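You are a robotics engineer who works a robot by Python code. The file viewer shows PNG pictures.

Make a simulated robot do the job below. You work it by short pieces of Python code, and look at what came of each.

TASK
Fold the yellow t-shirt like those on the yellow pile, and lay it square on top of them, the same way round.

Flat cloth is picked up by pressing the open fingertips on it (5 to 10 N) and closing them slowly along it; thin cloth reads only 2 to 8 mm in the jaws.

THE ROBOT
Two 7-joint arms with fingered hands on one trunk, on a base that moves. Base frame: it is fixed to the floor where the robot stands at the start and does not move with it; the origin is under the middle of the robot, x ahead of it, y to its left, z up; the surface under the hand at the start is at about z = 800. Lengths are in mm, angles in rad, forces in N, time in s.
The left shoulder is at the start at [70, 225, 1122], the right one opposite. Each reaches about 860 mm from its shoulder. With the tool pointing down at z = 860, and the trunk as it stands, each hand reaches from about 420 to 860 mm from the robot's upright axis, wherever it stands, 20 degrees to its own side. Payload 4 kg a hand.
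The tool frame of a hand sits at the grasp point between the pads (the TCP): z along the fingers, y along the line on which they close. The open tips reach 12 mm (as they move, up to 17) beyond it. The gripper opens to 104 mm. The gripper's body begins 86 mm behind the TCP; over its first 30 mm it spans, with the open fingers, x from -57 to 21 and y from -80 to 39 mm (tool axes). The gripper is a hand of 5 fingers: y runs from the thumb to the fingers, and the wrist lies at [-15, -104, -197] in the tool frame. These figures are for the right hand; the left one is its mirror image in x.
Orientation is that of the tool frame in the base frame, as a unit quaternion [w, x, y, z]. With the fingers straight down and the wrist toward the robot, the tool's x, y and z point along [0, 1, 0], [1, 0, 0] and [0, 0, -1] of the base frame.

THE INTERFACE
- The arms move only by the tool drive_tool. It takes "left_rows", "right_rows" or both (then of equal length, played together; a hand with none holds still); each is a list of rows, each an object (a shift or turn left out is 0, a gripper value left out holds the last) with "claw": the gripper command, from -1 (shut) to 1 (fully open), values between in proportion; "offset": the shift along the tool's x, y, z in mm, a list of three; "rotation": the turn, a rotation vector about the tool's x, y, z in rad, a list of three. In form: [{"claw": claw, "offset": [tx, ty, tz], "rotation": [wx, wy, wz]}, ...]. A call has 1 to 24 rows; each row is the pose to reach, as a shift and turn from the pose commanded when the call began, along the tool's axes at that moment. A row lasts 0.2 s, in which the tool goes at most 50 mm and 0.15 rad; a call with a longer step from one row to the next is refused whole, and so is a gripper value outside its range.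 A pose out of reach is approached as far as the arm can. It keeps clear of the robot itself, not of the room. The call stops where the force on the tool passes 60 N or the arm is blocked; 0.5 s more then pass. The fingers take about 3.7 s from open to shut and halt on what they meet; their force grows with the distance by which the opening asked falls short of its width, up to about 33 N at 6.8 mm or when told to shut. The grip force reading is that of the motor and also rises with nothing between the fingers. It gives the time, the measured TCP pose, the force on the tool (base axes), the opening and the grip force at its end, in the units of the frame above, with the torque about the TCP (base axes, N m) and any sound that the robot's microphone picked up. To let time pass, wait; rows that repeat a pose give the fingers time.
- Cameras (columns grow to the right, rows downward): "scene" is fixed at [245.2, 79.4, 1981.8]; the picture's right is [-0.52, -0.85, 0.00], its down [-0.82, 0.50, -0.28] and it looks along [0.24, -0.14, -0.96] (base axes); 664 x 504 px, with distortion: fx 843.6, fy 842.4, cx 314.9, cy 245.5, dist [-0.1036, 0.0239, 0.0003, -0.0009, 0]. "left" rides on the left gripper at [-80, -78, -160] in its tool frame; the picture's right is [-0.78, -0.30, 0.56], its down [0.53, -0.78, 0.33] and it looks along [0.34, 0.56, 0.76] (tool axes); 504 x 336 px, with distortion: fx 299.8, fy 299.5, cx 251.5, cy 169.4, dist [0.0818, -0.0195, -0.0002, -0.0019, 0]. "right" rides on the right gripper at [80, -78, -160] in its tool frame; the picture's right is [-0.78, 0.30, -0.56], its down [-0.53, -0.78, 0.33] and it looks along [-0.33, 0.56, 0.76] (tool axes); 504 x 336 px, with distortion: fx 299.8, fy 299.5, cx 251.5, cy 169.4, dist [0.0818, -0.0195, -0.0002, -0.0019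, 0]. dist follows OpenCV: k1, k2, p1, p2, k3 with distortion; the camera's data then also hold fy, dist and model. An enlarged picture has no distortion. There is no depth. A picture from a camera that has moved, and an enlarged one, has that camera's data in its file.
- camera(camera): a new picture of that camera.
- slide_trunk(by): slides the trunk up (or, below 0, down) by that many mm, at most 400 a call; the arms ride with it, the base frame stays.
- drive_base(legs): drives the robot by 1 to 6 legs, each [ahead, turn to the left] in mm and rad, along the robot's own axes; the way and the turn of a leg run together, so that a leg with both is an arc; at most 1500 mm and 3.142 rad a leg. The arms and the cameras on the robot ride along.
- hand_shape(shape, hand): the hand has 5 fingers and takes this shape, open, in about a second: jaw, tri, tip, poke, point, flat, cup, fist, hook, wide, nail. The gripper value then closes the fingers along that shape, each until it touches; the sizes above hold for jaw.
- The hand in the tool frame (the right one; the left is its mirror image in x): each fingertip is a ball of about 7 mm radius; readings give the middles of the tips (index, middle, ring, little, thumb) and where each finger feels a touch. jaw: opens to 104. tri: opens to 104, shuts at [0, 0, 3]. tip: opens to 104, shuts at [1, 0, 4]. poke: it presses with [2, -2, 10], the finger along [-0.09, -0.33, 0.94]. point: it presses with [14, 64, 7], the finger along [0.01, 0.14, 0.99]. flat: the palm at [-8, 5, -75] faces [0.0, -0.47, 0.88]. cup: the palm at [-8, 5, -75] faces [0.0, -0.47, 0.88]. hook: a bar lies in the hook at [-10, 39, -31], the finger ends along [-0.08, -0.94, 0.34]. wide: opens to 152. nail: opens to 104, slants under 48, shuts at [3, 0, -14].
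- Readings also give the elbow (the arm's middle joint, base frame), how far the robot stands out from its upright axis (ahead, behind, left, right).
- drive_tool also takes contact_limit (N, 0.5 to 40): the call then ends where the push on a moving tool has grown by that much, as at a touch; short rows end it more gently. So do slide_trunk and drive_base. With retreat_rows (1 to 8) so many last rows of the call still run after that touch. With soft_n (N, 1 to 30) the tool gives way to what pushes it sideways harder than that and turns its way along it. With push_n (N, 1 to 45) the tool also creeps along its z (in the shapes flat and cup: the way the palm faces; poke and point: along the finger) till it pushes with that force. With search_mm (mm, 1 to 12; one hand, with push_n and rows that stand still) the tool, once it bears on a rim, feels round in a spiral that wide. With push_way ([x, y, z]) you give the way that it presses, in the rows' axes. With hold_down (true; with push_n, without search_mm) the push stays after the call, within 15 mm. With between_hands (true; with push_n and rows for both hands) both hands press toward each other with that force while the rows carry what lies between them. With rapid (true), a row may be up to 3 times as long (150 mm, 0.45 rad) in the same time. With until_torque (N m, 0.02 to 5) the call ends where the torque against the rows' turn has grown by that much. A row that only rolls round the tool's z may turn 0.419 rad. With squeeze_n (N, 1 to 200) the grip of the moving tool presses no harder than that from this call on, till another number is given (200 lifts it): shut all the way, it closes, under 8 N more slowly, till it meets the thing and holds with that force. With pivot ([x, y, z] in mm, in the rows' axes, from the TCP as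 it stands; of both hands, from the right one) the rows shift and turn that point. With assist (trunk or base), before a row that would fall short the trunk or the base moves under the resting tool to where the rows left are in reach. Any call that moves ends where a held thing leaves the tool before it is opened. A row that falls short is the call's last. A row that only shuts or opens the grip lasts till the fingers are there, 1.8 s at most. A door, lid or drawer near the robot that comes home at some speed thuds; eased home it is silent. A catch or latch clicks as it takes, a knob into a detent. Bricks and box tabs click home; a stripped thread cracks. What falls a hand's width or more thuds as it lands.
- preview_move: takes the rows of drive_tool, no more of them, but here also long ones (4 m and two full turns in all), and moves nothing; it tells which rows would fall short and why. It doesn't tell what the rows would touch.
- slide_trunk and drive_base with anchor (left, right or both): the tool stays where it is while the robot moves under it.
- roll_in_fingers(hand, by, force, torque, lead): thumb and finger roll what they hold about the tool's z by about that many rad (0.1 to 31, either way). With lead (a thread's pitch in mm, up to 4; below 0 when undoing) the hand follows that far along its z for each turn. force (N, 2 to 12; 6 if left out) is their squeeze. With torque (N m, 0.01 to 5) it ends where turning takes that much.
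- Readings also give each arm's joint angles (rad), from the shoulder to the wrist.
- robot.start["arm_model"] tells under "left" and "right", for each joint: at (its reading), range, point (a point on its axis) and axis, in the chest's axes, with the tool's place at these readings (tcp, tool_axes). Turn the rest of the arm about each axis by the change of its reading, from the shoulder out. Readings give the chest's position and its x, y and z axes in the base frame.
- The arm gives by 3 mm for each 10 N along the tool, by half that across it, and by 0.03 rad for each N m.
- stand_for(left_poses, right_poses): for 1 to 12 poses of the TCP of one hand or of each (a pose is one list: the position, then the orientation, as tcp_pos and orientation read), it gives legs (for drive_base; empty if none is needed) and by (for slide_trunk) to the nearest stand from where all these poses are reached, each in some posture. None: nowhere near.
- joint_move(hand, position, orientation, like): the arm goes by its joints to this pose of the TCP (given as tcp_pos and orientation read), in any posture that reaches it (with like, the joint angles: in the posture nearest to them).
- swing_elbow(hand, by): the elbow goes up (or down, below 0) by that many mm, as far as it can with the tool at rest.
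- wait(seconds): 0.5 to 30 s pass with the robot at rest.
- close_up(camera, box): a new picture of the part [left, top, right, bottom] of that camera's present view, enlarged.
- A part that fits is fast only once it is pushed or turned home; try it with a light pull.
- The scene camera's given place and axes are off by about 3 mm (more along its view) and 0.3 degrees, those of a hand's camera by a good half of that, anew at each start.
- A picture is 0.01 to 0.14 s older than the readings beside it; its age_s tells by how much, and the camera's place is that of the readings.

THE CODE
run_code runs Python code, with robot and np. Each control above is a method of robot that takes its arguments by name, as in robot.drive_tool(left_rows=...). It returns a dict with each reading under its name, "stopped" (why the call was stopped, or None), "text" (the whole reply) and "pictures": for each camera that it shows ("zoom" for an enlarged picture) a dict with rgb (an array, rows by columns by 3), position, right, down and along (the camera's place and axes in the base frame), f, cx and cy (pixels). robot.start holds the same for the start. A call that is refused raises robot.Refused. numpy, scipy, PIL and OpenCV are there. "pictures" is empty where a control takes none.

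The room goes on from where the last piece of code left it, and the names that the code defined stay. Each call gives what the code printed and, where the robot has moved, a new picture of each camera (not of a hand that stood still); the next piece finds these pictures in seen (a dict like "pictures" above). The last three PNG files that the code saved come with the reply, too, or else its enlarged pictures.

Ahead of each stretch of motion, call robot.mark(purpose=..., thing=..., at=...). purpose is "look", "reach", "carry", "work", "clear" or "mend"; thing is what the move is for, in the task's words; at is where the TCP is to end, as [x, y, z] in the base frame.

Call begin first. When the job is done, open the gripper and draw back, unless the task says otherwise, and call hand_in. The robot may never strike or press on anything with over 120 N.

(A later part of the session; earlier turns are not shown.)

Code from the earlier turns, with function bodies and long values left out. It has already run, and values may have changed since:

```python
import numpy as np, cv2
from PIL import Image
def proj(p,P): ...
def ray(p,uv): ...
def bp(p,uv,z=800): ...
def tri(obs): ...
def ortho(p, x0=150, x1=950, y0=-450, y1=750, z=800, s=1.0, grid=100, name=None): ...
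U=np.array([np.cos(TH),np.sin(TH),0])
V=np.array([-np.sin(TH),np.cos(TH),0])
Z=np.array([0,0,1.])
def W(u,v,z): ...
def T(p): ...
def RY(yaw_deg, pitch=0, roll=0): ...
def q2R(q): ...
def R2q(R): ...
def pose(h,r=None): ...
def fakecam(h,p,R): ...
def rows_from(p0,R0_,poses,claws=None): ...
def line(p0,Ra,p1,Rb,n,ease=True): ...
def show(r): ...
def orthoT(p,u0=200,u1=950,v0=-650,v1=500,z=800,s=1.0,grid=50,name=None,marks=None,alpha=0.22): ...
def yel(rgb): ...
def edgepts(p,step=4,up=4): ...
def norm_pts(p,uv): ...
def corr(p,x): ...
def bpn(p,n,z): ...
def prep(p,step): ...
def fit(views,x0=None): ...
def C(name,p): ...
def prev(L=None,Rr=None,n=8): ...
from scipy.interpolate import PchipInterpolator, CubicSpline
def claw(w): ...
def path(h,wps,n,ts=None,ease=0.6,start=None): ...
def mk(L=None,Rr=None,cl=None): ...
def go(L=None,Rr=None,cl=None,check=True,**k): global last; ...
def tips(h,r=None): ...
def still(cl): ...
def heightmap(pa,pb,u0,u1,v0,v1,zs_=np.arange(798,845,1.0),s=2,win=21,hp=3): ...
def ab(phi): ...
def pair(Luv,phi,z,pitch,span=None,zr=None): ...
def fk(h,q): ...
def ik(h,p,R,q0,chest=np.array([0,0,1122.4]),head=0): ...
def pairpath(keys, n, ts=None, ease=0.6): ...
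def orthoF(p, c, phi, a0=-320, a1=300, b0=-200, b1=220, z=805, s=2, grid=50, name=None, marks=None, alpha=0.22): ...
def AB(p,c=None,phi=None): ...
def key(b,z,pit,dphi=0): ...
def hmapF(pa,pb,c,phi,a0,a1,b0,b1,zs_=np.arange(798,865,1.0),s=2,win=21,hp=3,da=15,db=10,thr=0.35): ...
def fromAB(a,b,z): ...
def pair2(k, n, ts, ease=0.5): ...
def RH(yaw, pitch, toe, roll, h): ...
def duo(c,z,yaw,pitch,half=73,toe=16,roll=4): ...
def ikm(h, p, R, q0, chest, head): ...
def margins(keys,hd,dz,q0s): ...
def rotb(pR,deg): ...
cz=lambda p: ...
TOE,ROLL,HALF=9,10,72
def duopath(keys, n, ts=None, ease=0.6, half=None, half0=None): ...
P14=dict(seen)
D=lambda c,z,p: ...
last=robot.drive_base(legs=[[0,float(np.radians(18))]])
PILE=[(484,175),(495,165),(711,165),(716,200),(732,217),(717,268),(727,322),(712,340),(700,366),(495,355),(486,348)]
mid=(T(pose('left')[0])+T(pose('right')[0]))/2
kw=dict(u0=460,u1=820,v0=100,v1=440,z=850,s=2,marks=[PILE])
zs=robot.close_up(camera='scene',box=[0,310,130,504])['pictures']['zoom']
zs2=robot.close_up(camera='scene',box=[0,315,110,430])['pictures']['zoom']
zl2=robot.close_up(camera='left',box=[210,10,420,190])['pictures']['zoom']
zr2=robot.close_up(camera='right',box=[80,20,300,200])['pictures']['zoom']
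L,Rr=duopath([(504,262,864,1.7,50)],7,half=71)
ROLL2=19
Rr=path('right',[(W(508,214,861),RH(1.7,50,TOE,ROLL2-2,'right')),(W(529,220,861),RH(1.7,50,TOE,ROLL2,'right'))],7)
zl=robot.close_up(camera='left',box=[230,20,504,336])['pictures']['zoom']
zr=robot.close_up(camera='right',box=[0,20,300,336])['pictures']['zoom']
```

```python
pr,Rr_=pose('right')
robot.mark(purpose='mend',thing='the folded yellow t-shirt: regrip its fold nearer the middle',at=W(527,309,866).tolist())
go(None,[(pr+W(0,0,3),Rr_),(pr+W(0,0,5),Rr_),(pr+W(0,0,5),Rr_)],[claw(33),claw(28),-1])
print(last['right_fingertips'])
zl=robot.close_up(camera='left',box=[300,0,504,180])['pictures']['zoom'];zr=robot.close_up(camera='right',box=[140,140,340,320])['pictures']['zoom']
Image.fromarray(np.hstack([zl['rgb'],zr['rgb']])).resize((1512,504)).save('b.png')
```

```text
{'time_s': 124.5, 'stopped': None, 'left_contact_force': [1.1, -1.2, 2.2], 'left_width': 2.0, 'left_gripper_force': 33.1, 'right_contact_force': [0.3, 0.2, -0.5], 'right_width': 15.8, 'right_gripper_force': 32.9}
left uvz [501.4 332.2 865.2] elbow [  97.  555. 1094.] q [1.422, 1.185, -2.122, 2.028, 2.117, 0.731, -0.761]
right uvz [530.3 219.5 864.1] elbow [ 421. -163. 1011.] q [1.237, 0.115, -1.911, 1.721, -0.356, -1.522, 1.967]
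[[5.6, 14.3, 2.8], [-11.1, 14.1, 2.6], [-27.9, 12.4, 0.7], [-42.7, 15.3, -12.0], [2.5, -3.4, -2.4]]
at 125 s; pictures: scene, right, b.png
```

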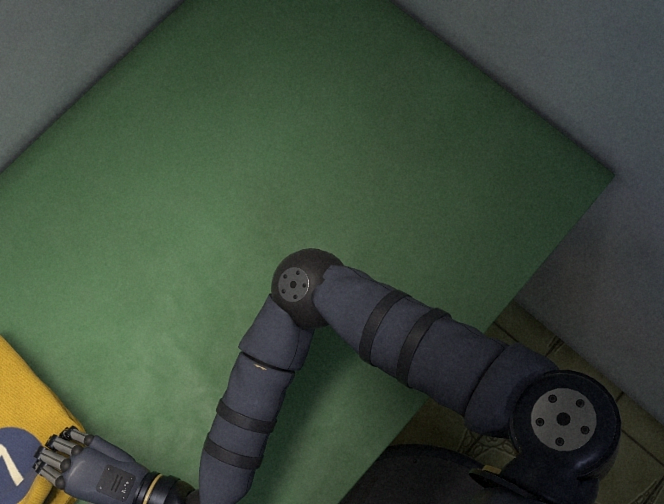

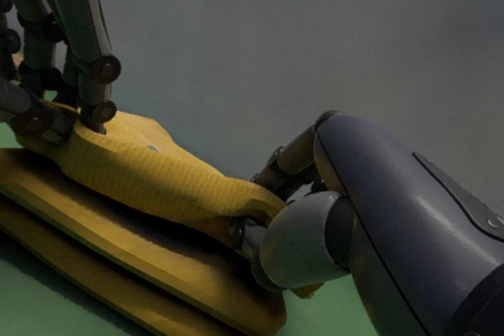

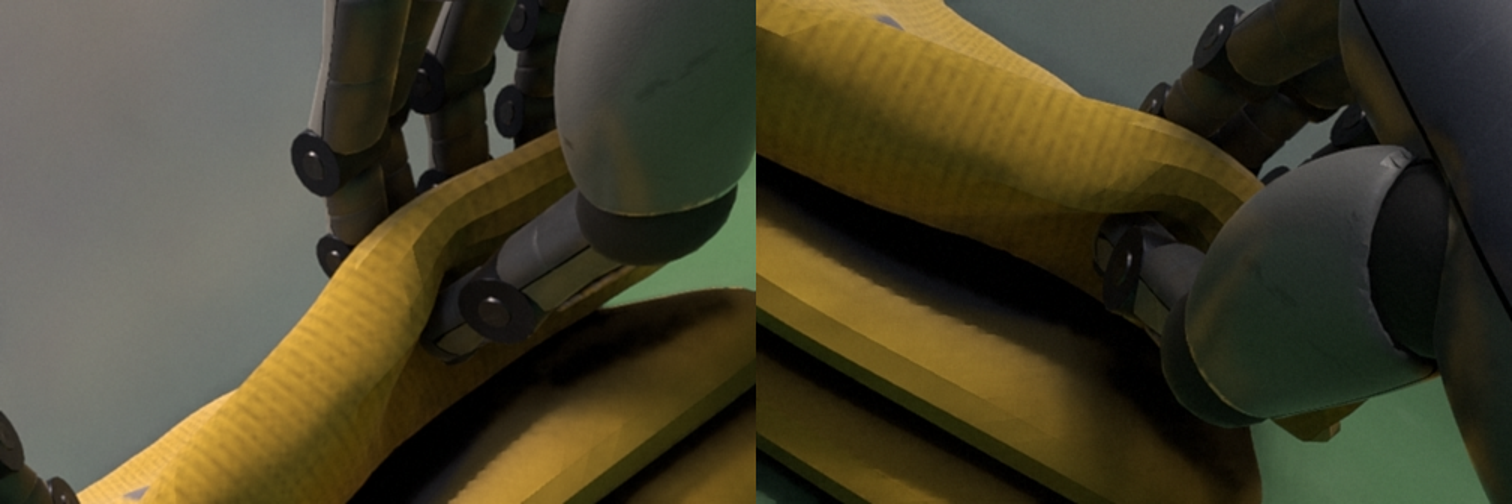

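```python
pl,Rl=pose('left')
L=[(pl+W(0,0,2),Rl)]+path('left',[(W(506,315,866),RH(1.7,50,TOE,ROLL2+1,'left')),(W(526,309,865),RH(1.7,50,TOE,ROLL2+1,'left'))],7)
print('gap',[round(np.linalg.norm(fakecam('right',*pose('right'))['position']-fakecam('left',*b)['position'])) for b in L])
robot.mark(purpose='mend',thing='the folded yellow t-shirt: regrip its fold nearer the middle',at=L[-1][0].tolist())
go(L[:1],None,claw(36))
go(L[1:],None); print(tips('left').round())
zl=robot.close_up(camera='left',box=[180,140,380,320])['pictures']['zoom'];zr=robot.close_up(camera='right',box=[0,20,220,200])['pictures']['zoom']
Image.fromarray(np.hstack([zl['rgb'],zr['rgb']])).resize((1512,504)).save('b.png')
```

```text
gap [67, 69, 72, 78, 77, 73, 71, 70]
{'time_s': 125.8, 'stopped': None, 'left_contact_force': [0.6, -1.0, 4.7], 'left_width': 26.9, 'left_gripper_force': 0.1, 'right_contact_force': [0.3, 0.1, -0.4], 'right_width': 5.6, 'right_gripper_force': 32.8}
left uvz [501.6 332.2 867.6] elbow [  96.  556. 1095.] q [1.426, 1.189, -2.119, 2.032, 2.121, 0.728, -0.764]
right uvz [530.2 219.5 864.3] elbow [ 421. -163. 1011.] q [1.237, 0.115, -1.911, 1.721, -0.356, -1.522, 1.967]
{'time_s': 128.1, 'stopped': None, 'left_contact_force': [-3.0, -1.8, 8.2], 'left_width': 37.2, 'left_gripper_force': 0.0, 'right_contact_force': [0.3, 0.1, -0.5], 'right_width': 5.3, 'right_gripper_force': 33.2}
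left uvz [524.1 308.7 867.2] elbow [ 117.  549. 1088.] q [1.395, 1.121, -2.061, 1.906, 1.895, 0.616, -0.428]
right uvz [529.6 219.4 864.5] elbow [ 421. -163. 1011.] q [1.237, 0.115, -1.911, 1.721, -0.356, -1.52, 1.967]
[[541. 299. 884.]
 [547. 314. 882.]
 [550. 331. 883.]
 [547. 349. 891.]
 [508. 310. 845.]]
at 128 s; pictures: scene, right, left, b.png
```

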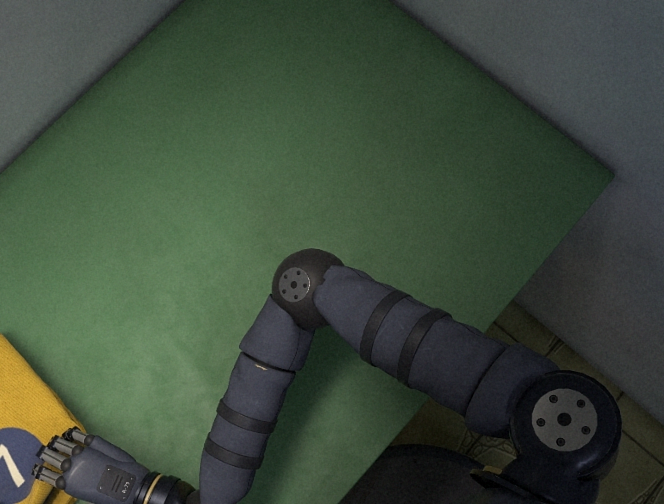

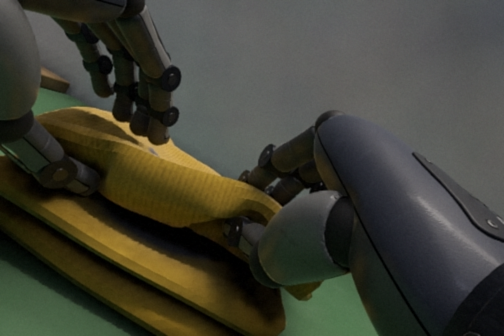

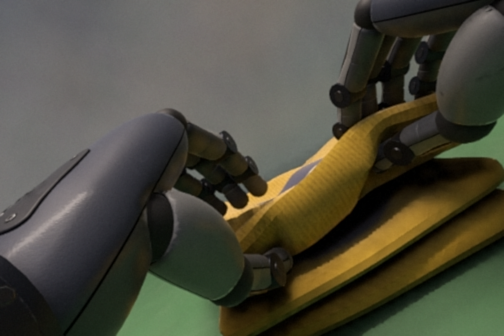

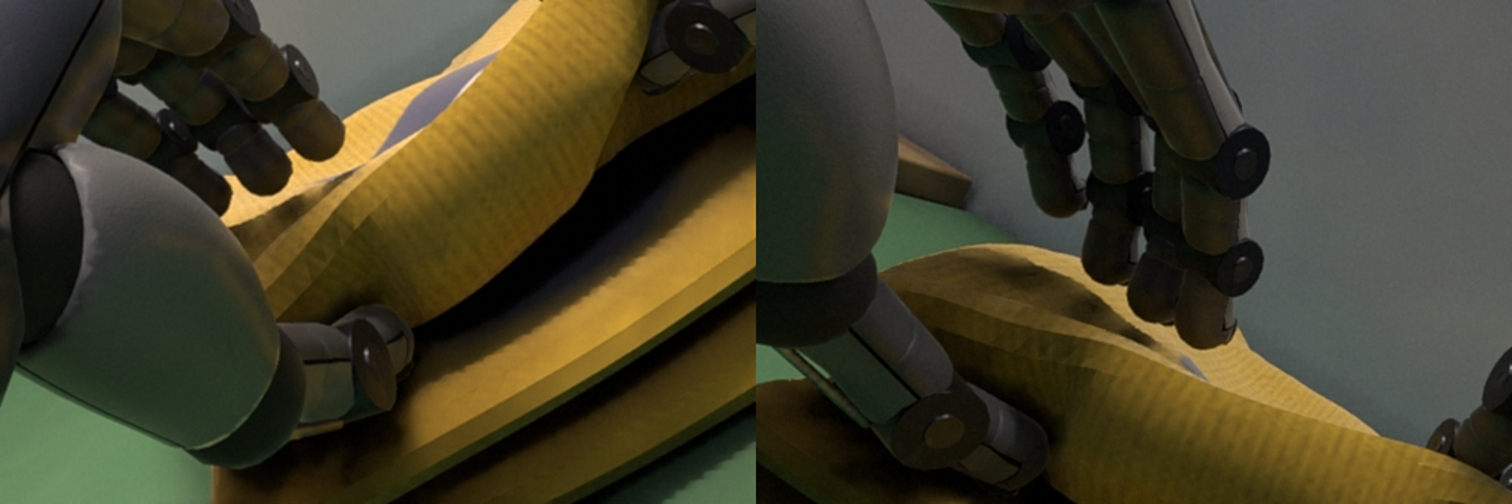

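```python
pl,Rl=pose('left')
go([(pl+W(4,0,1),Rl),(pl+W(7,0,1),Rl),(pl+W(7,0,1),Rl),(pl+W(7,0,1),Rl)],None,[claw(33),claw(28),-1,-1])
print(last['left_fingertips'])
zl=robot.close_up(camera='left',box=[180,100,480,320])['pictures']['zoom'];zr=robot.close_up(camera='right',box=[0,60,320,300])['pictures']['zoom']
Image.fromarray(np.hstack([zl['rgb'],zr['rgb']])).resize((1512,504)).save('b.png')
```

```text
{'time_s': 129.7, 'stopped': None, 'left_contact_force': [-0.3, -0.7, 2.2], 'left_width': 11.5, 'left_gripper_force': 32.6, 'right_contact_force': [1.1, -0.3, 0.1], 'right_width': 5.3, 'right_gripper_force': 33.2}
left uvz [532.  309.4 866. ] elbow [ 123.  548. 1087.] q [1.391, 1.101, -2.054, 1.881, 1.895, 0.614, -0.419]
right uvz [530.1 219.7 864.2] elbow [ 421. -163. 1011.] q [1.237, 0.115, -1.911, 1.721, -0.356, -1.522, 1.967]
[[-15.5, 13.4, 3.4], [9.8, 13.8, 4.7], [27.4, 10.5, 1.5], [42.0, 10.8, -12.4], [-6.1, -4.9, -0.6]]
at 130 s; pictures: scene, left, b.png
```

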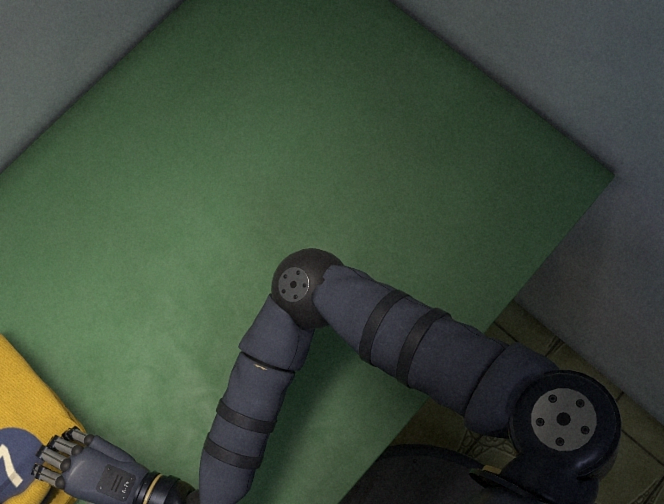

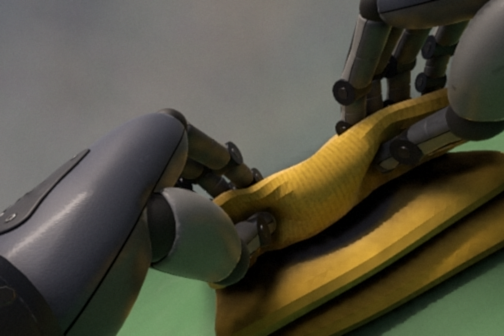

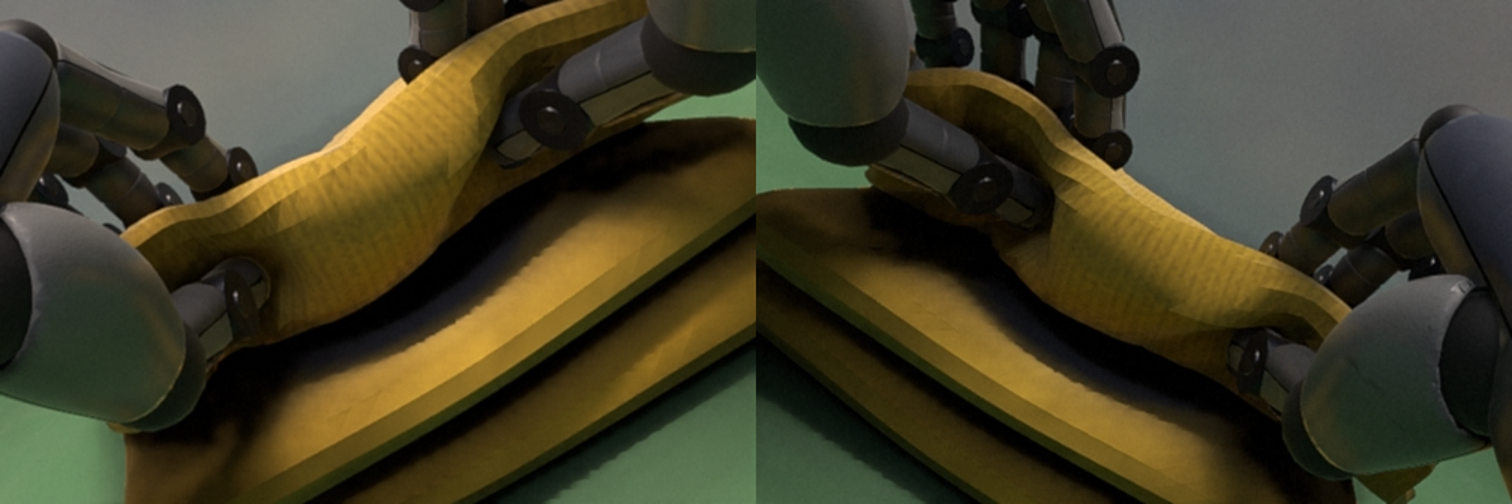

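```python
def duo3(keys,n,ts=None,ease=0.5,k0=None):
    # keys: u,v,z,pitch,half,roll
    tl,tr=T(pose('left')[0]),T(pose('right')[0]); mid=(tl+tr)/2
    K=np.array([[*mid,ST['pit'],np.linalg.norm((tl-tr)[:2])/2,ST['roll']]]+list(keys),float)
    if ts is None: ts=np.cumsum(np.linalg.norm(np.diff(K[:,:3],axis=0),axis=1))
    ts=np.r_[0,ts]/ts[-1]; f=PchipInterpolator(ts,K); L=[];Rr=[]
    for i in range(1,n+1):
        t=i/n; t=min(1,(1-ease)*t+ease*(3*t*t-2*t**3)); k=f(t); l,r=duo(k[:2],k[2],1.0,k[3],half=k[4],toe=TOE,roll=k[5]); L.append(l);Rr.append(r)
    print('gap',round(min(np.linalg.norm(fakecam('left',*a)['position']-fakecam('right',*b)['position']) for a,b in zip(L,Rr))))
    return L,Rr
ST=dict(pit=50,roll=19.5)
L,Rr=duo3([(630,268,985,42,42,21),(735,272,1100,34,37,24),(778,273,1092,36,37,24)],22)
robot.mark(purpose='mend',thing='the folded yellow t-shirt: let its side flaps hang inward',at=L[-1][0].tolist())
go(L,Rr); ST=dict(pit=36,roll=24)
```

```text
gap 70
{'time_s': 135.3, 'stopped': None, 'left_contact_force': [0.0, -1.3, 3.0], 'left_width': 4.3, 'left_gripper_force': 32.9, 'right_contact_force': [0.0, -0.6, -0.3], 'right_width': 4.3, 'right_gripper_force': 32.5}
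left uvz [ 778.5  308.8 1090.4] elbow [ 293.  422. 1161.] q [1.693, 0.461, -1.662, 0.754, 2.461, -0.476, -0.567]
right uvz [ 779.7  235.2 1090.8] elbow [ 436. -135. 1152.] q [1.649, 0.044, -1.525, 0.885, 0.597, -0.686, 1.319]
at 136 s; pictures: scene, right, left
```

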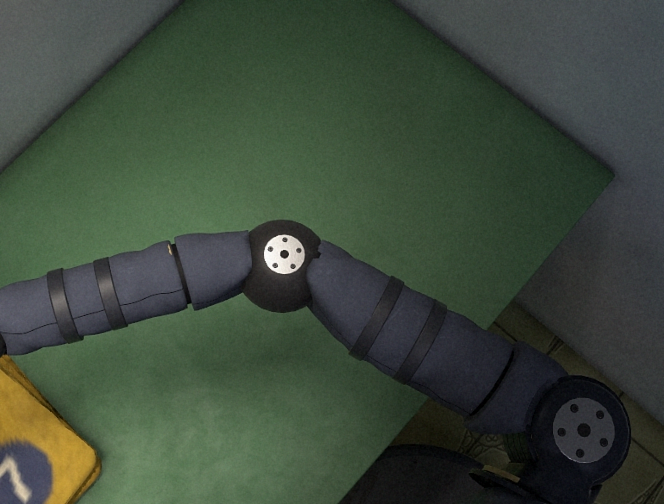

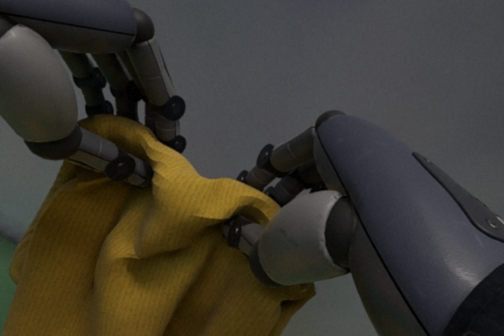

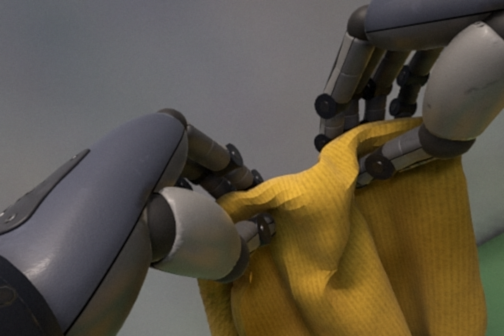

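```python
P17=dict(seen)
zs=robot.close_up(camera='scene',box=[0,340,130,504])['pictures']['zoom']
kw=dict(u0=440,u1=740,v0=130,v1=330,z=830,s=2.6,marks=[PILE])
Image.fromarray(np.hstack([orthoT(C('scene',zs),**kw),orthoT(C('scene',P17['scene']),**kw),orthoT(C('scene',P14['scene']),**kw)])).save('a.png')
# the hanging shirt, on an upright plane
def upright(p,u,v0=120,v1=420,z0=860,z1=1130,s=2):
    Vv,Zz=np.meshgrid(np.arange(v1,v0,-1/s),np.arange(z1,z0,-1/s)); P=u*U+Vv[...,None]*V+Zz[...,None]*Z
    uv=proj(p,P).astype(np.float32); im=cv2.remap(np.ascontiguousarray(p['rgb']),uv[...,0],uv[...,1],cv2.INTER_CUBIC)
    for y in (172,272,372): cv2.line(im,(int((v1-y)*s),0),(int((v1-y)*s),im.shape[0]),(255,0,0),1)
    for zz in range(900,z1,50): cv2.putText(im,str(zz),(2,int((z1-zz)*s)),0,0.4,(255,255,255),1)
    return im
Image.fromarray(np.hstack([upright(C('right',P17['right']),785),upright(C('left',P17['left']),785)])).save('b.png')
```

```text
at 138 s; pictures: a.png, b.png
```

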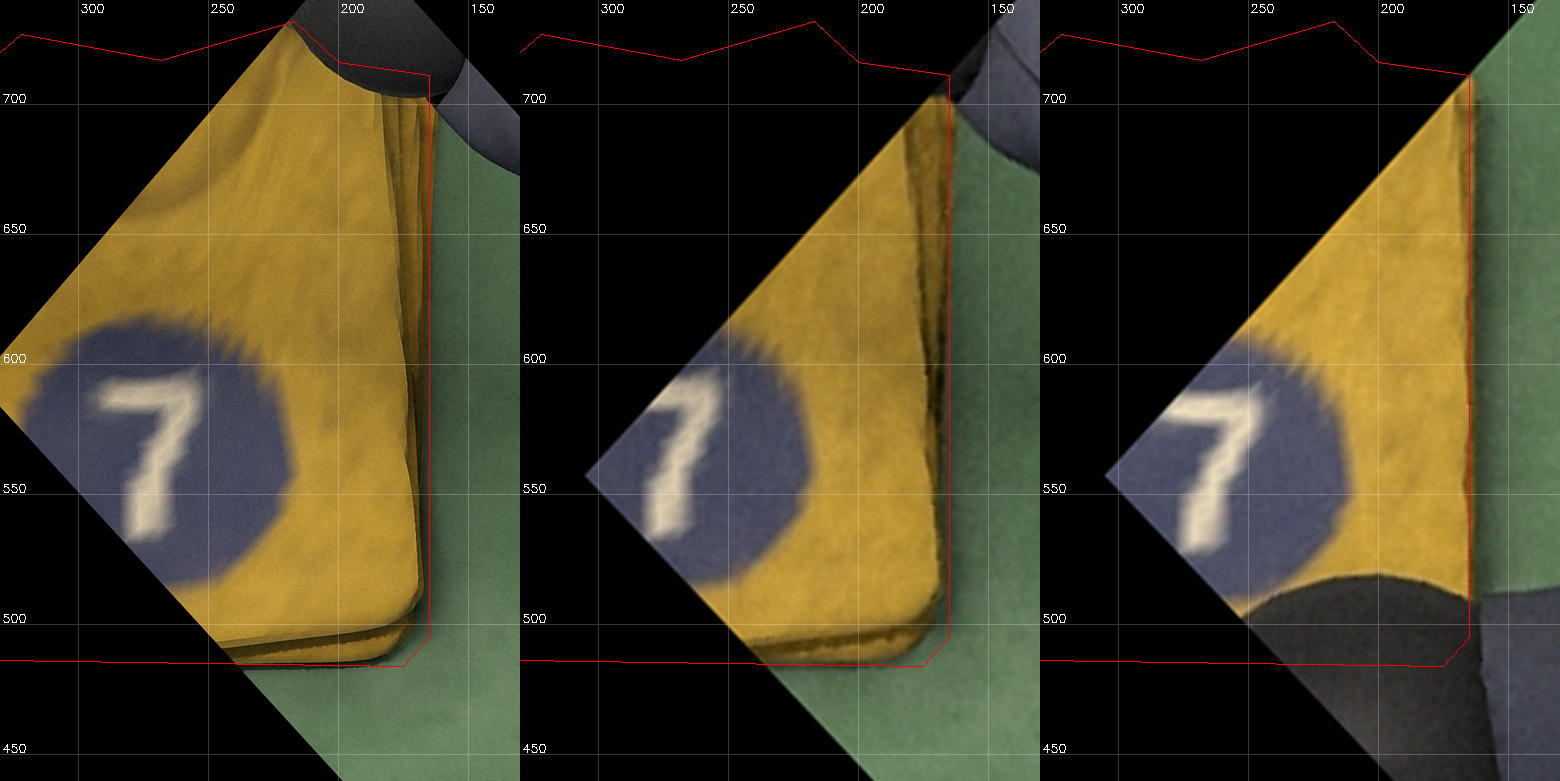

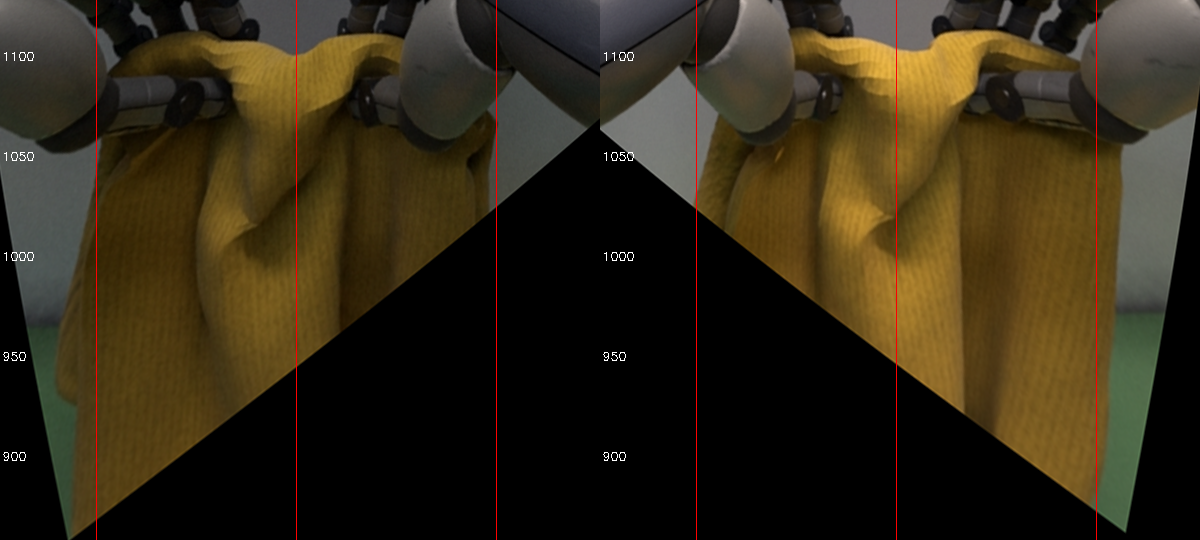

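```python
L,Rr=duo3([(772,273,1034,36,37,24),(695,271,1008,38,37,24),(595,267,922,43,41,21),(532,264,874,48,45,19.5)],24,ease=0.4)
robot.mark(purpose='carry',thing='lay the folded yellow t-shirt on the yellow pile',at=L[-1][0].tolist())
go(L,Rr); ST=dict(pit=48,roll=19.5)
P18=dict(seen)
zs=robot.close_up(camera='scene',box=[0,300,150,504])['pictures']['zoom']
orthoT(C('scene',zs),440,790,110,400,z=858,s=2.4,marks=[PILE],name='a.png');
```

```text
gap 70
{'time_s': 142.7, 'stopped': None, 'left_contact_force': [0.8, -2.3, 2.5], 'left_width': 4.3, 'left_gripper_force': 33.2, 'right_contact_force': [2.4, 0.3, 1.5], 'right_width': 4.3, 'right_gripper_force': 32.8}
left uvz [530.7 309.9 874.3] elbow [ 103.  551. 1073.] q [1.258, 1.154, -1.831, 1.902, 1.93, 0.461, -0.489]
right uvz [531.4 219.1 874.9] elbow [ 420. -170. 1005.] q [1.216, 0.138, -1.827, 1.751, -0.323, -1.506, 1.904]
at 143 s; pictures: scene, right, left, a.png
```

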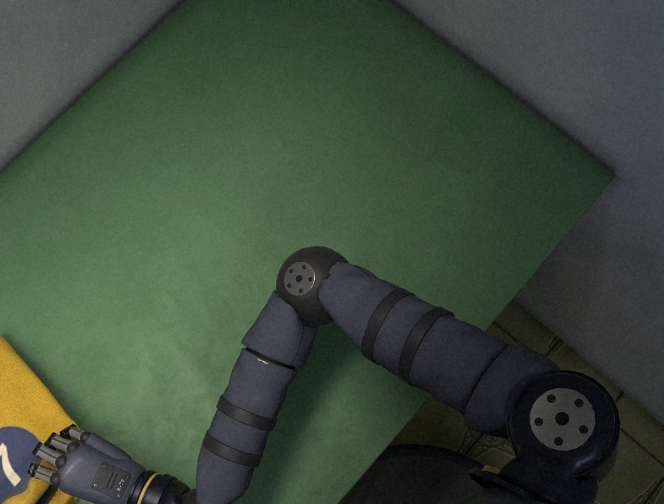

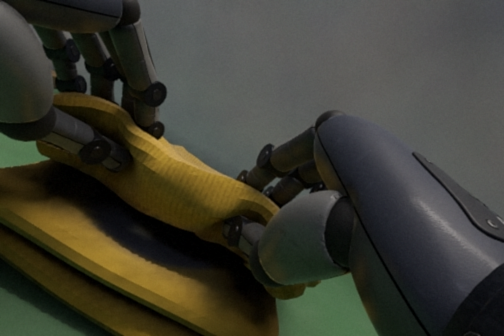

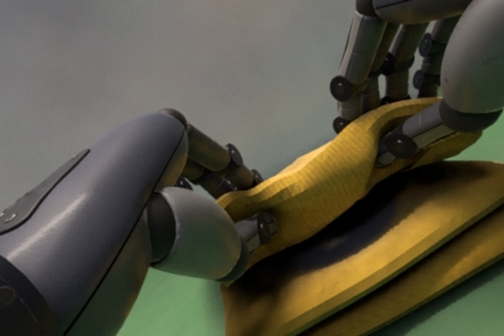

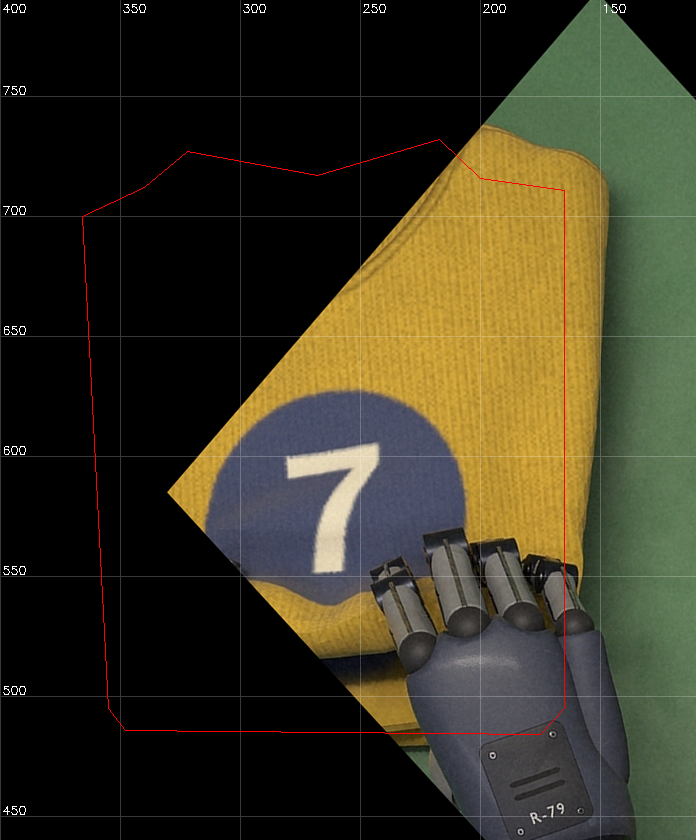

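```python
L,Rr=duo3([(517,267,873,57,45,19.5)],6)
robot.mark(purpose='carry',thing='lay the folded yellow t-shirt square on the yellow pile',at=L[-1][0].tolist())
go(L,Rr); ST=dict(pit=57,roll=19.5)
robot.mark(purpose='clear',thing='the folded yellow t-shirt',at=W(462,320,880).tolist())
go([pose('left')]*2,[pose('right')]*2,[claw(30),claw(40)])
L,Rr=duo3([(490,267,874,56,47,19.5),(462,267,882,52,52,19)],8)
go(L,Rr); ST=dict(pit=52,roll=19)
zs=robot.close_up(camera='scene',box=[0,300,150,504])['pictures']['zoom']
orthoT(C('scene',zs),440,790,110,400,z=858,s=2.4,marks=[PILE],name='a.png');
```

```text
gap 70
{'time_s': 144.4, 'stopped': None, 'left_contact_force': [0.3, -2.9, 1.8], 'left_width': 2.8, 'left_gripper_force': 33.0, 'right_contact_force': [0.9, -0.3, -0.5], 'right_width': 4.1, 'right_gripper_force': 32.6}
left uvz [516.9 312.4 872.6] elbow [  95.  550. 1060.] q [1.159, 1.161, -1.829, 1.892, 1.693, 0.66, -0.393]
right uvz [517.5 221.7 872.8] elbow [ 413. -157.  992.] q [1.18, 0.094, -1.913, 1.716, -0.51, -1.59, 1.915]
{'time_s': 146.0, 'stopped': None, 'left_contact_force': [0.2, -2.6, 2.6], 'left_width': 40.2, 'left_gripper_force': 0.0, 'right_contact_force': [0.4, -0.3, -0.3], 'right_width': 39.3, 'right_gripper_force': 0.1}
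left uvz [517.  312.6 873.2] elbow [  95.  550. 1060.] q [1.159, 1.161, -1.829, 1.892, 1.695, 0.66, -0.394]
right uvz [517.5 222.  872.8] elbow [ 413. -157.  992.] q [1.18, 0.094, -1.913, 1.714, -0.51, -1.59, 1.915]
gap 71
{'time_s': 148.2, 'stopped': None, 'left_contact_force': [-0.6, -0.2, 2.1], 'left_width': 39.3, 'left_gripper_force': 0.0, 'right_contact_force': [1.0, 0.7, 0.3], 'right_width': 39.3, 'right_gripper_force': 0.1}
left uvz [460.5 317.7 882.1] elbow [  42.  562. 1081.] q [1.154, 1.337, -1.834, 2.086, 1.754, 0.588, -0.466]
right uvz [462.8 214.5 882.1] elbow [ 404. -157.  973.] q [1.112, 0.089, -1.845, 1.88, -0.49, -1.712, 1.794]
at 148 s; pictures: scene, right, left, a.png
```

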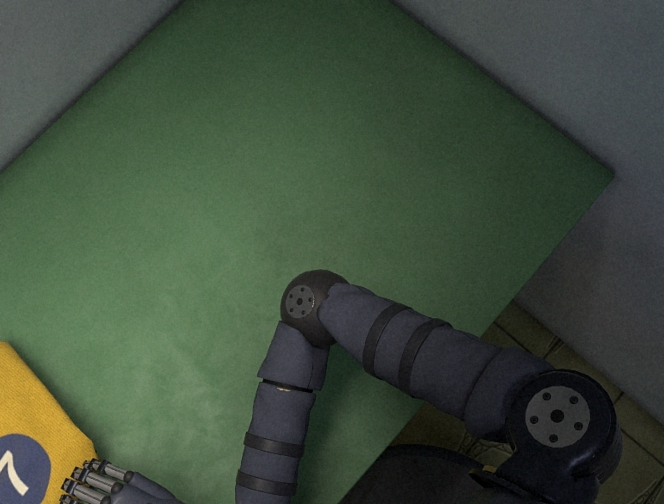

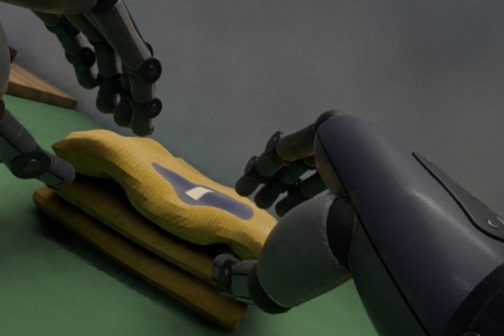

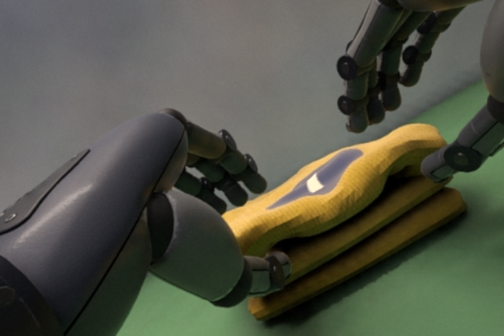

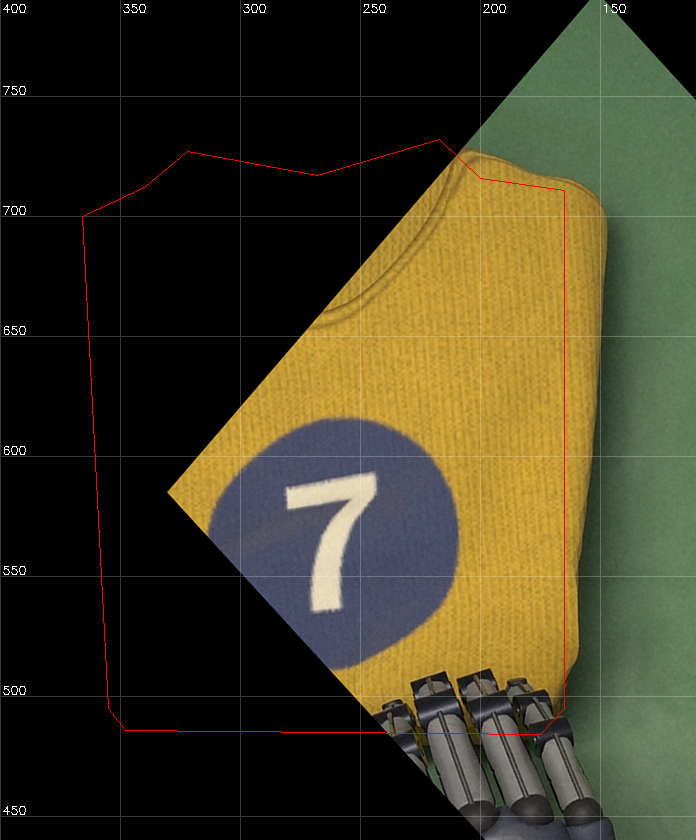

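```python
corners=np.array([W(720,145,860),W(720,395,860),W(485,375,860),W(485,155,860)])
for h,c in (('right',(490,110,1020,20,0,0)),('right',(480,130,1020,15,5,0)),('right',(500,100,1040,25,0,0)),('left',(490,420,1020,20,0,0)),('left',(470,410,1020,15,12,0)),('left',(470,420,1020,25,15,5))):
    p=W(*c[:3]);R=RH(0,c[4],c[3],c[5],h)
    seq=[(pose(h)[0]+W(-6,0,50),RH(0,45,TOE,15,h)),(p,R)]
    pv=prev(seq if h=='left' else None,seq if h=='right' else None,n=8)
    print(h,c,proj(fakecam(h,p,R),corners).round().tolist(),pv['text'].split('fingertips')[0][:200])
```

```text
right (490, 110, 1020, 20, 0, 0) [[259.0, 128.0], [144.0, -16.0], [-51.0, 42.0], [128.0, 228.0]] every row is in reach
right 
right (480, 130, 1020, 15, 5, 0) [[249.0, 136.0], [124.0, -0.0], [-67.0, 72.0], [137.0, 248.0]] every row is in reach
right 
right (500, 100, 1040, 25, 0, 0) [[253.0, 141.0], [153.0, -0.0], [-37.0, 43.0], [111.0, 227.0]] every row is in reach
right 
left (490, 420, 1020, 20, 0, 0) [[354.0, -11.0], [242.0, 132.0], [376.0, 226.0], [553.0, 40.0]] left hand would fall short: row 10, 11, 12, 13, 14, 15, 16 (row 10: joint 3, 5 at its end (1 is at the shoulder); short by 8.0 mm and 0.052 rad; another posture of the arm reaches the last pose; with 
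left (470, 410, 1020, 15, 12, 0) [[391.0, 17.0], [270.0, 147.0], [382.0, 247.0], [595.0, 65.0]] left hand would fall short: row 10, 11, 12, 13, 14, 15, 16 (row 10: joint 3, 5 at its end (1 is at the shoulder); short by 4.0 mm and 0.017 rad; another posture of the arm reaches the last pose; with 
left (470, 420, 1020, 25, 15, 5) [[352.0, 46.0], [254.0, 170.0], [380.0, 244.0], [530.0, 64.0]] left hand would fall short: row 11, 12, 13, 14, 15, 16 (row 11: joint 3, 5 at its end (1 is at the shoulder); short by 17.0 mm and 0.07 rad; another posture of the arm reaches the last pose; with assi
at 148 s; pictures: scene
```

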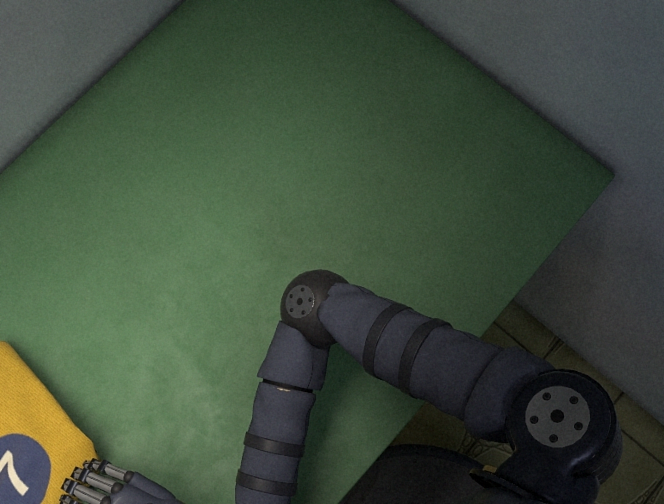

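```python
for c in ((470,150,1090,22,5,0),(480,170,1090,18,4,0),(490,160,1100,25,2,0)):
    print(c,proj(fakecam('right',W(*c[:3]),RH(0,c[4],c[3],c[5],'right')),corners).round().tolist())
Rr=path('right',[(W(458,205,935),RH(0,42,12,14,'right')),(W(490,165,1100),RH(0,3,22,0,'right'))],14,ts=np.array([0.3,1]))
L=path('left',[(W(458,335,935),RH(0,48,9,15,'left')),(W(520,470,1010),RH(0,38,5,5,'left'))],14,ts=np.array([0.3,1]))
robot.mark(purpose='clear',thing='the folded yellow t-shirt',at=Rr[-1][0].tolist())
go(L,Rr,claw(70))
zr=robot.close_up(camera='right',box=[0,20,310,260])['pictures']['zoom']
zs=robot.close_up(camera='scene',box=[0,300,150,504])['pictures']['zoom']
kw=dict(u0=440,u1=790,v0=110,v1=430,z=858,s=2.2,marks=[PILE])
Image.fromarray(np.hstack([orthoT(C('right',zr),**kw),orthoT(C('scene',zs),**kw)])).save('a.png')
Image.fromarray(zr['rgb']).resize((1008,672)).save('b.png')
```

```text
(470, 150, 1090, 22, 5, 0) [[246.0, 173.0], [153.0, 54.0], [1.0, 114.0], [136.0, 264.0]]
(480, 170, 1090, 18, 4, 0) [[247.0, 175.0], [145.0, 58.0], [-6.0, 137.0], [144.0, 280.0]]
(490, 160, 1100, 25, 2, 0) [[251.0, 184.0], [164.0, 63.0], [11.0, 124.0], [133.0, 276.0]]
left hand would fall short: row 10, 11, 12, 13, 14 (row 10: joint 3, 5 at its end (1 is at the shoulder); short by 11.0 mm and 0.017 rad; another posture of the arm reaches the last pose; with assist the robot looks for a place from which the rows are in reach)
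left fingertips at the last pose, as now bent (base frame): [[391.0, 596.0, 1023.0], [388.0, 613.0, 1023.0], [383.0, 630.0, 1026.0], [375.0, 644.0, 1037.0], [346.0, 595.0, 991.0]]
right fingertips at the last pose, as now bent (base frame): [[441.0, 318.0, 1097.0], [452.0, 305.0, 1098.0], [462.0, 292.0, 1102.0], [473.0, 281.0, 1114.0], [402.0, 279.0, 1096.0]]
Traceback (most recent call last):
  File "code65", line 7, in <module>
    go(L,Rr,claw(70))
    ~~^^^^^^^^^^^^^^^
  File "code11", line 28, in go
    if 'every row is in reach' not in pv['text']: print(pv['text']); raise RuntimeError('not in reach')
                                                                     ^^^^^^^^^^^^^^^^^^^^^^^^^^^^^^^^^^
RuntimeError: not in reach
at 148 s; pictures: scene
```

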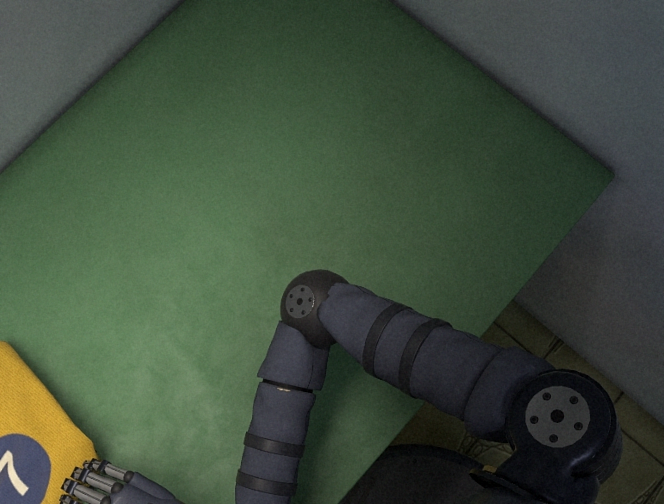

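```python
Rr=path('right',[(W(458,205,935),RH(0,42,12,14,'right')),(W(485,165,1100),RH(0,3,24,0,'right'))],14,ts=np.array([0.3,1]))
for pit,tgt in((48,(520,450,985)),(52,(520,450,975)),(56,(510,440,970))):
    L=path('left',[(W(458,335,930),RH(0,52,6,15,'left')),(W(*tgt),RH(0,pit,0,8,'left'))],14,ts=np.array([0.3,1]))
    if 'every row' in robot.preview_move(**mk(L,Rr))['text']: break
print(pit,tgt)
robot.mark(purpose='clear',thing='the folded yellow t-shirt',at=Rr[-1][0].tolist())
go(L,Rr,claw(70))
zr=robot.close_up(camera='right',box=[0,30,320,300])['pictures']['zoom']
zs=robot.close_up(camera='scene',box=[0,300,150,504])['pictures']['zoom']
kw=dict(u0=440,u1=790,v0=110,v1=430,z=858,s=2.2,marks=[PILE])
Image.fromarray(np.hstack([orthoT(C('right',zr),**kw),orthoT(C('scene',zs),**kw)])).save('a.png')
Image.fromarray(zr['rgb']).resize((1008,672)).save('b.png')
```

```text
48 (520, 450, 985)
{'time_s': 151.4, 'stopped': None, 'left_contact_force': [-0.3, -1.3, 2.2], 'left_width': 70.6, 'left_gripper_force': 0.1, 'right_contact_force': [0.2, -0.4, -0.8], 'right_width': 68.7, 'right_gripper_force': 0.0}
left uvz [519.8 450.5 984.9] elbow [  14.  565. 1113.] q [1.395, 1.45, -1.662, 1.948, 2.367, 0.248, -0.794]
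right uvz [ 485.2  165.1 1099.8] elbow [ 439. -176. 1179.] q [1.716, 0.166, -1.204, 1.723, 1.08, -1.759, 1.196]
at 151 s; pictures: scene, right, left, a.png, b.png
```

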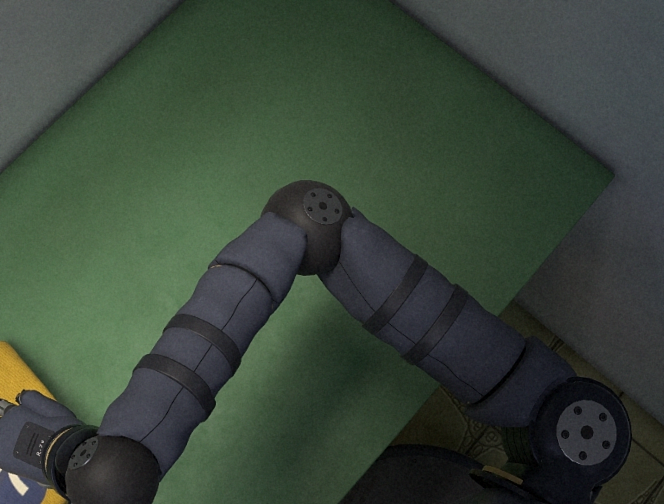

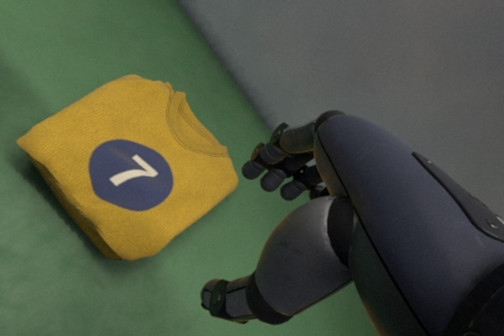

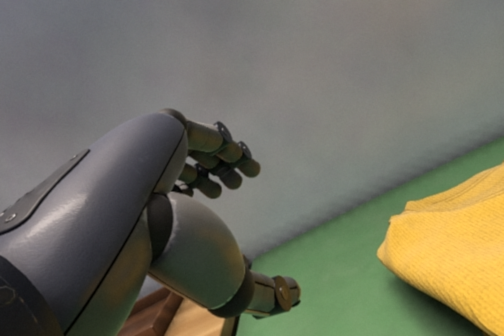

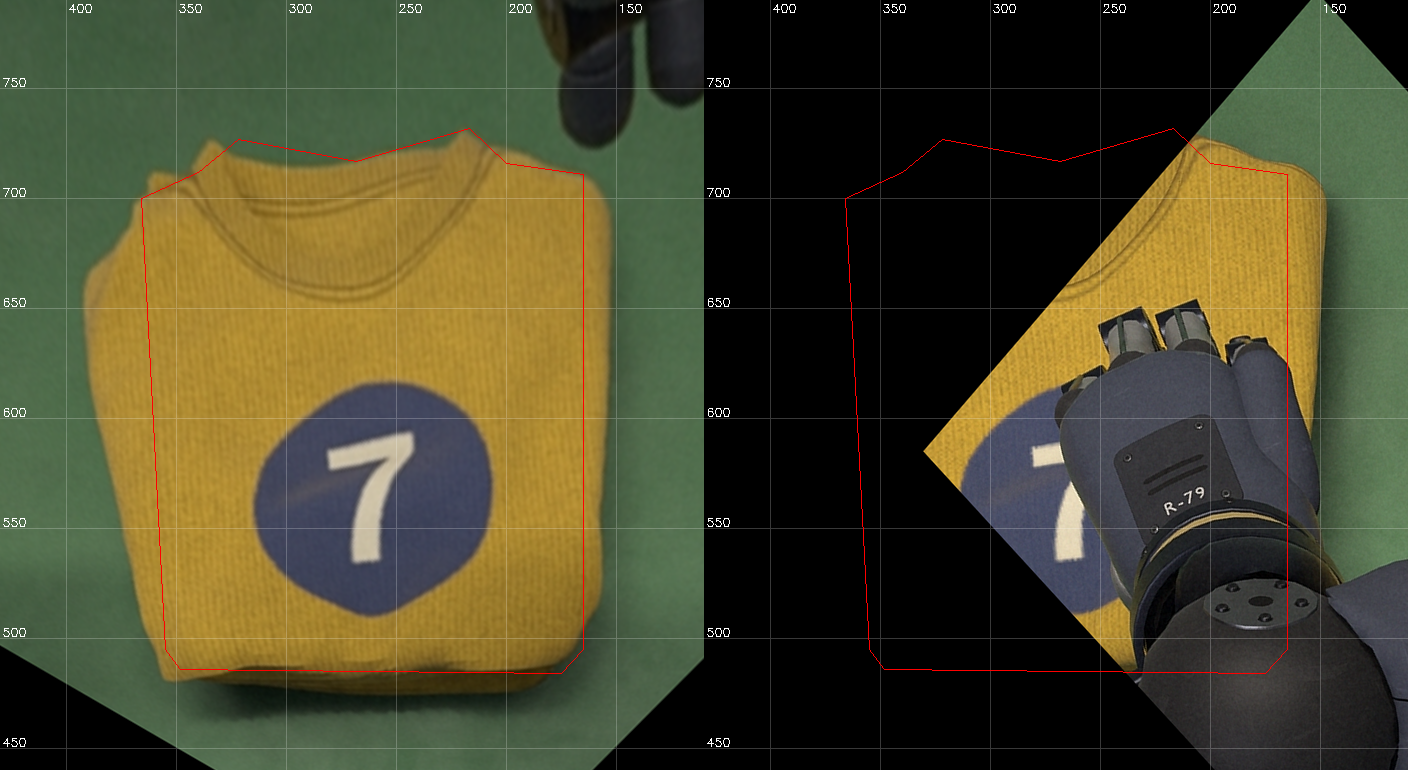

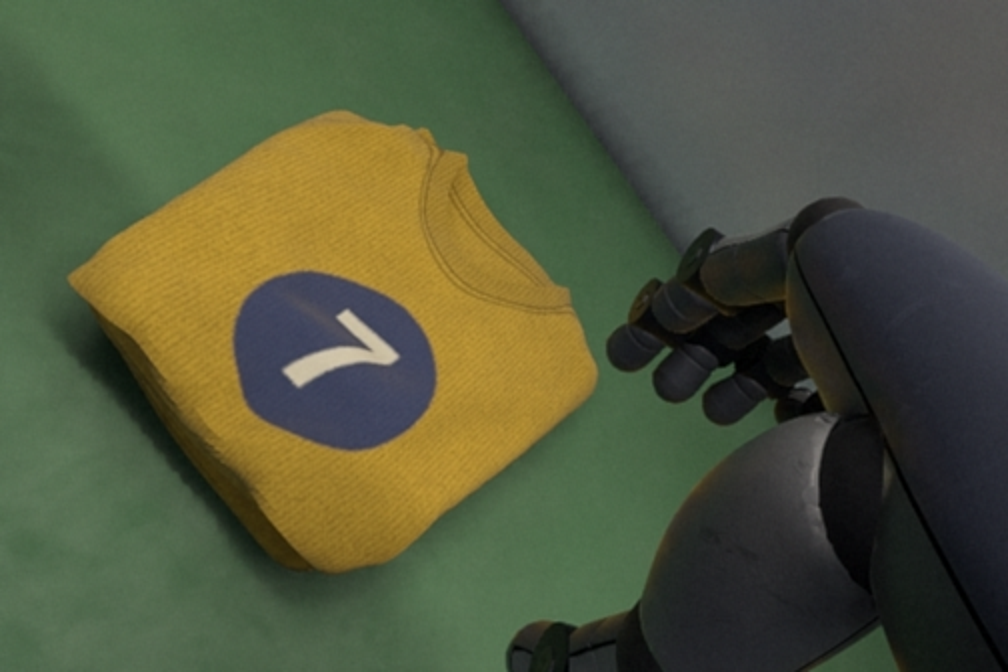

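```python
P19=dict(seen); zrT=zr
zl=robot.close_up(camera='left',box=[354,150,504,336])['pictures']['zoom']
zr2=robot.close_up(camera='right',box=[5,120,185,275])['pictures']['zoom']
Image.fromarray(np.hstack([zl['rgb'],zr2['rgb']])).resize((1512,504)).save('b.png')
zs=robot.close_up(camera='scene',box=[0,325,100,425])['pictures']['zoom']
zr3=robot.close_up(camera='right',box=[10,65,250,265])['pictures']['zoom']
hmapF(C('left',zl),C('right',zr3),np.array([0,0.]),0,250,410,590,740,zs_=np.arange(820,890,1.0),da=12,db=12,thr=0.3)
hmapF(C('scene',zs),C('right',zr3),np.array([0,0.]),0,140,280,590,740,zs_=np.arange(820,890,1.0),da=12,db=12,thr=0.3)
```

```text
a      405  393  381  369  357  345  333  321  309  297  285  273  261
  735    .   27   33   27   68   56   57   56   56   36   30   54   55
  723    .   30   41   55   54   55   56   56   56   55   54   55   55
  711    .   37   47   49   29   55   56   57   56   55   55   56   58
  699    .   43   54   50   35   56   56   56   53   53   54   56   59
  687   41   48   61   61   34   34   57   57   58   59   54   56   88
  675   40   48   64   65   45   53   57   57   21   74   76   77    .
  663   43   43   54   78   62   57   57   58   58   27   62   63    .
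  651   44   45   47   60   60   57   58   58   59   61   62   63    .
  639   47   47   47   59   59   33   59   58   58   59    .    .    .
  627   50   50   52   60   48   39   59   58   57   20    .    .    .
  615   51   50   52   58   49   31   32   58   28   26   26    .    .
  603    .   50   51   64   64   63   33   38   42   37   41    .    .
  591    .   51   52   47   57   33   43   43   47   47   52    .    .
a      275  263  251  239  227  215  203  191  179  167  155  143
  735    .    .    .    .    .    .    .    .    .    .    .   41
  723    .    .    .    .    .    .    .    .    .   47   45   45
  711    .    .    .    .    .    .    .    .   21   46   42   40
  699    .    .    .    .    .    .    .    .   22   44   40   40
  687    .    .    .    .    .    .    .   33   34   56   41   41
  675    .    .    .    .    .    .   34   62   60   35   43   44
  663    .    .    .    .    .    .    .   63   62   48   45   45
  651    .    .    .    .    .    .    .   77   63   48   47   47
  639    .    .    .    .   20    .    .    .    .   47   49   50
  627    .    .    .   20   26   28    .    .    .   57   52   52
  615    .    .    .   31   31   31   23    .    .   55   53   53
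  603    .    .    .    .   35   25    .    .    .    .   54   54
  591    .    .    .    .    .    .    .    .    .    .    .   56
at 151 s; pictures: b.png
```

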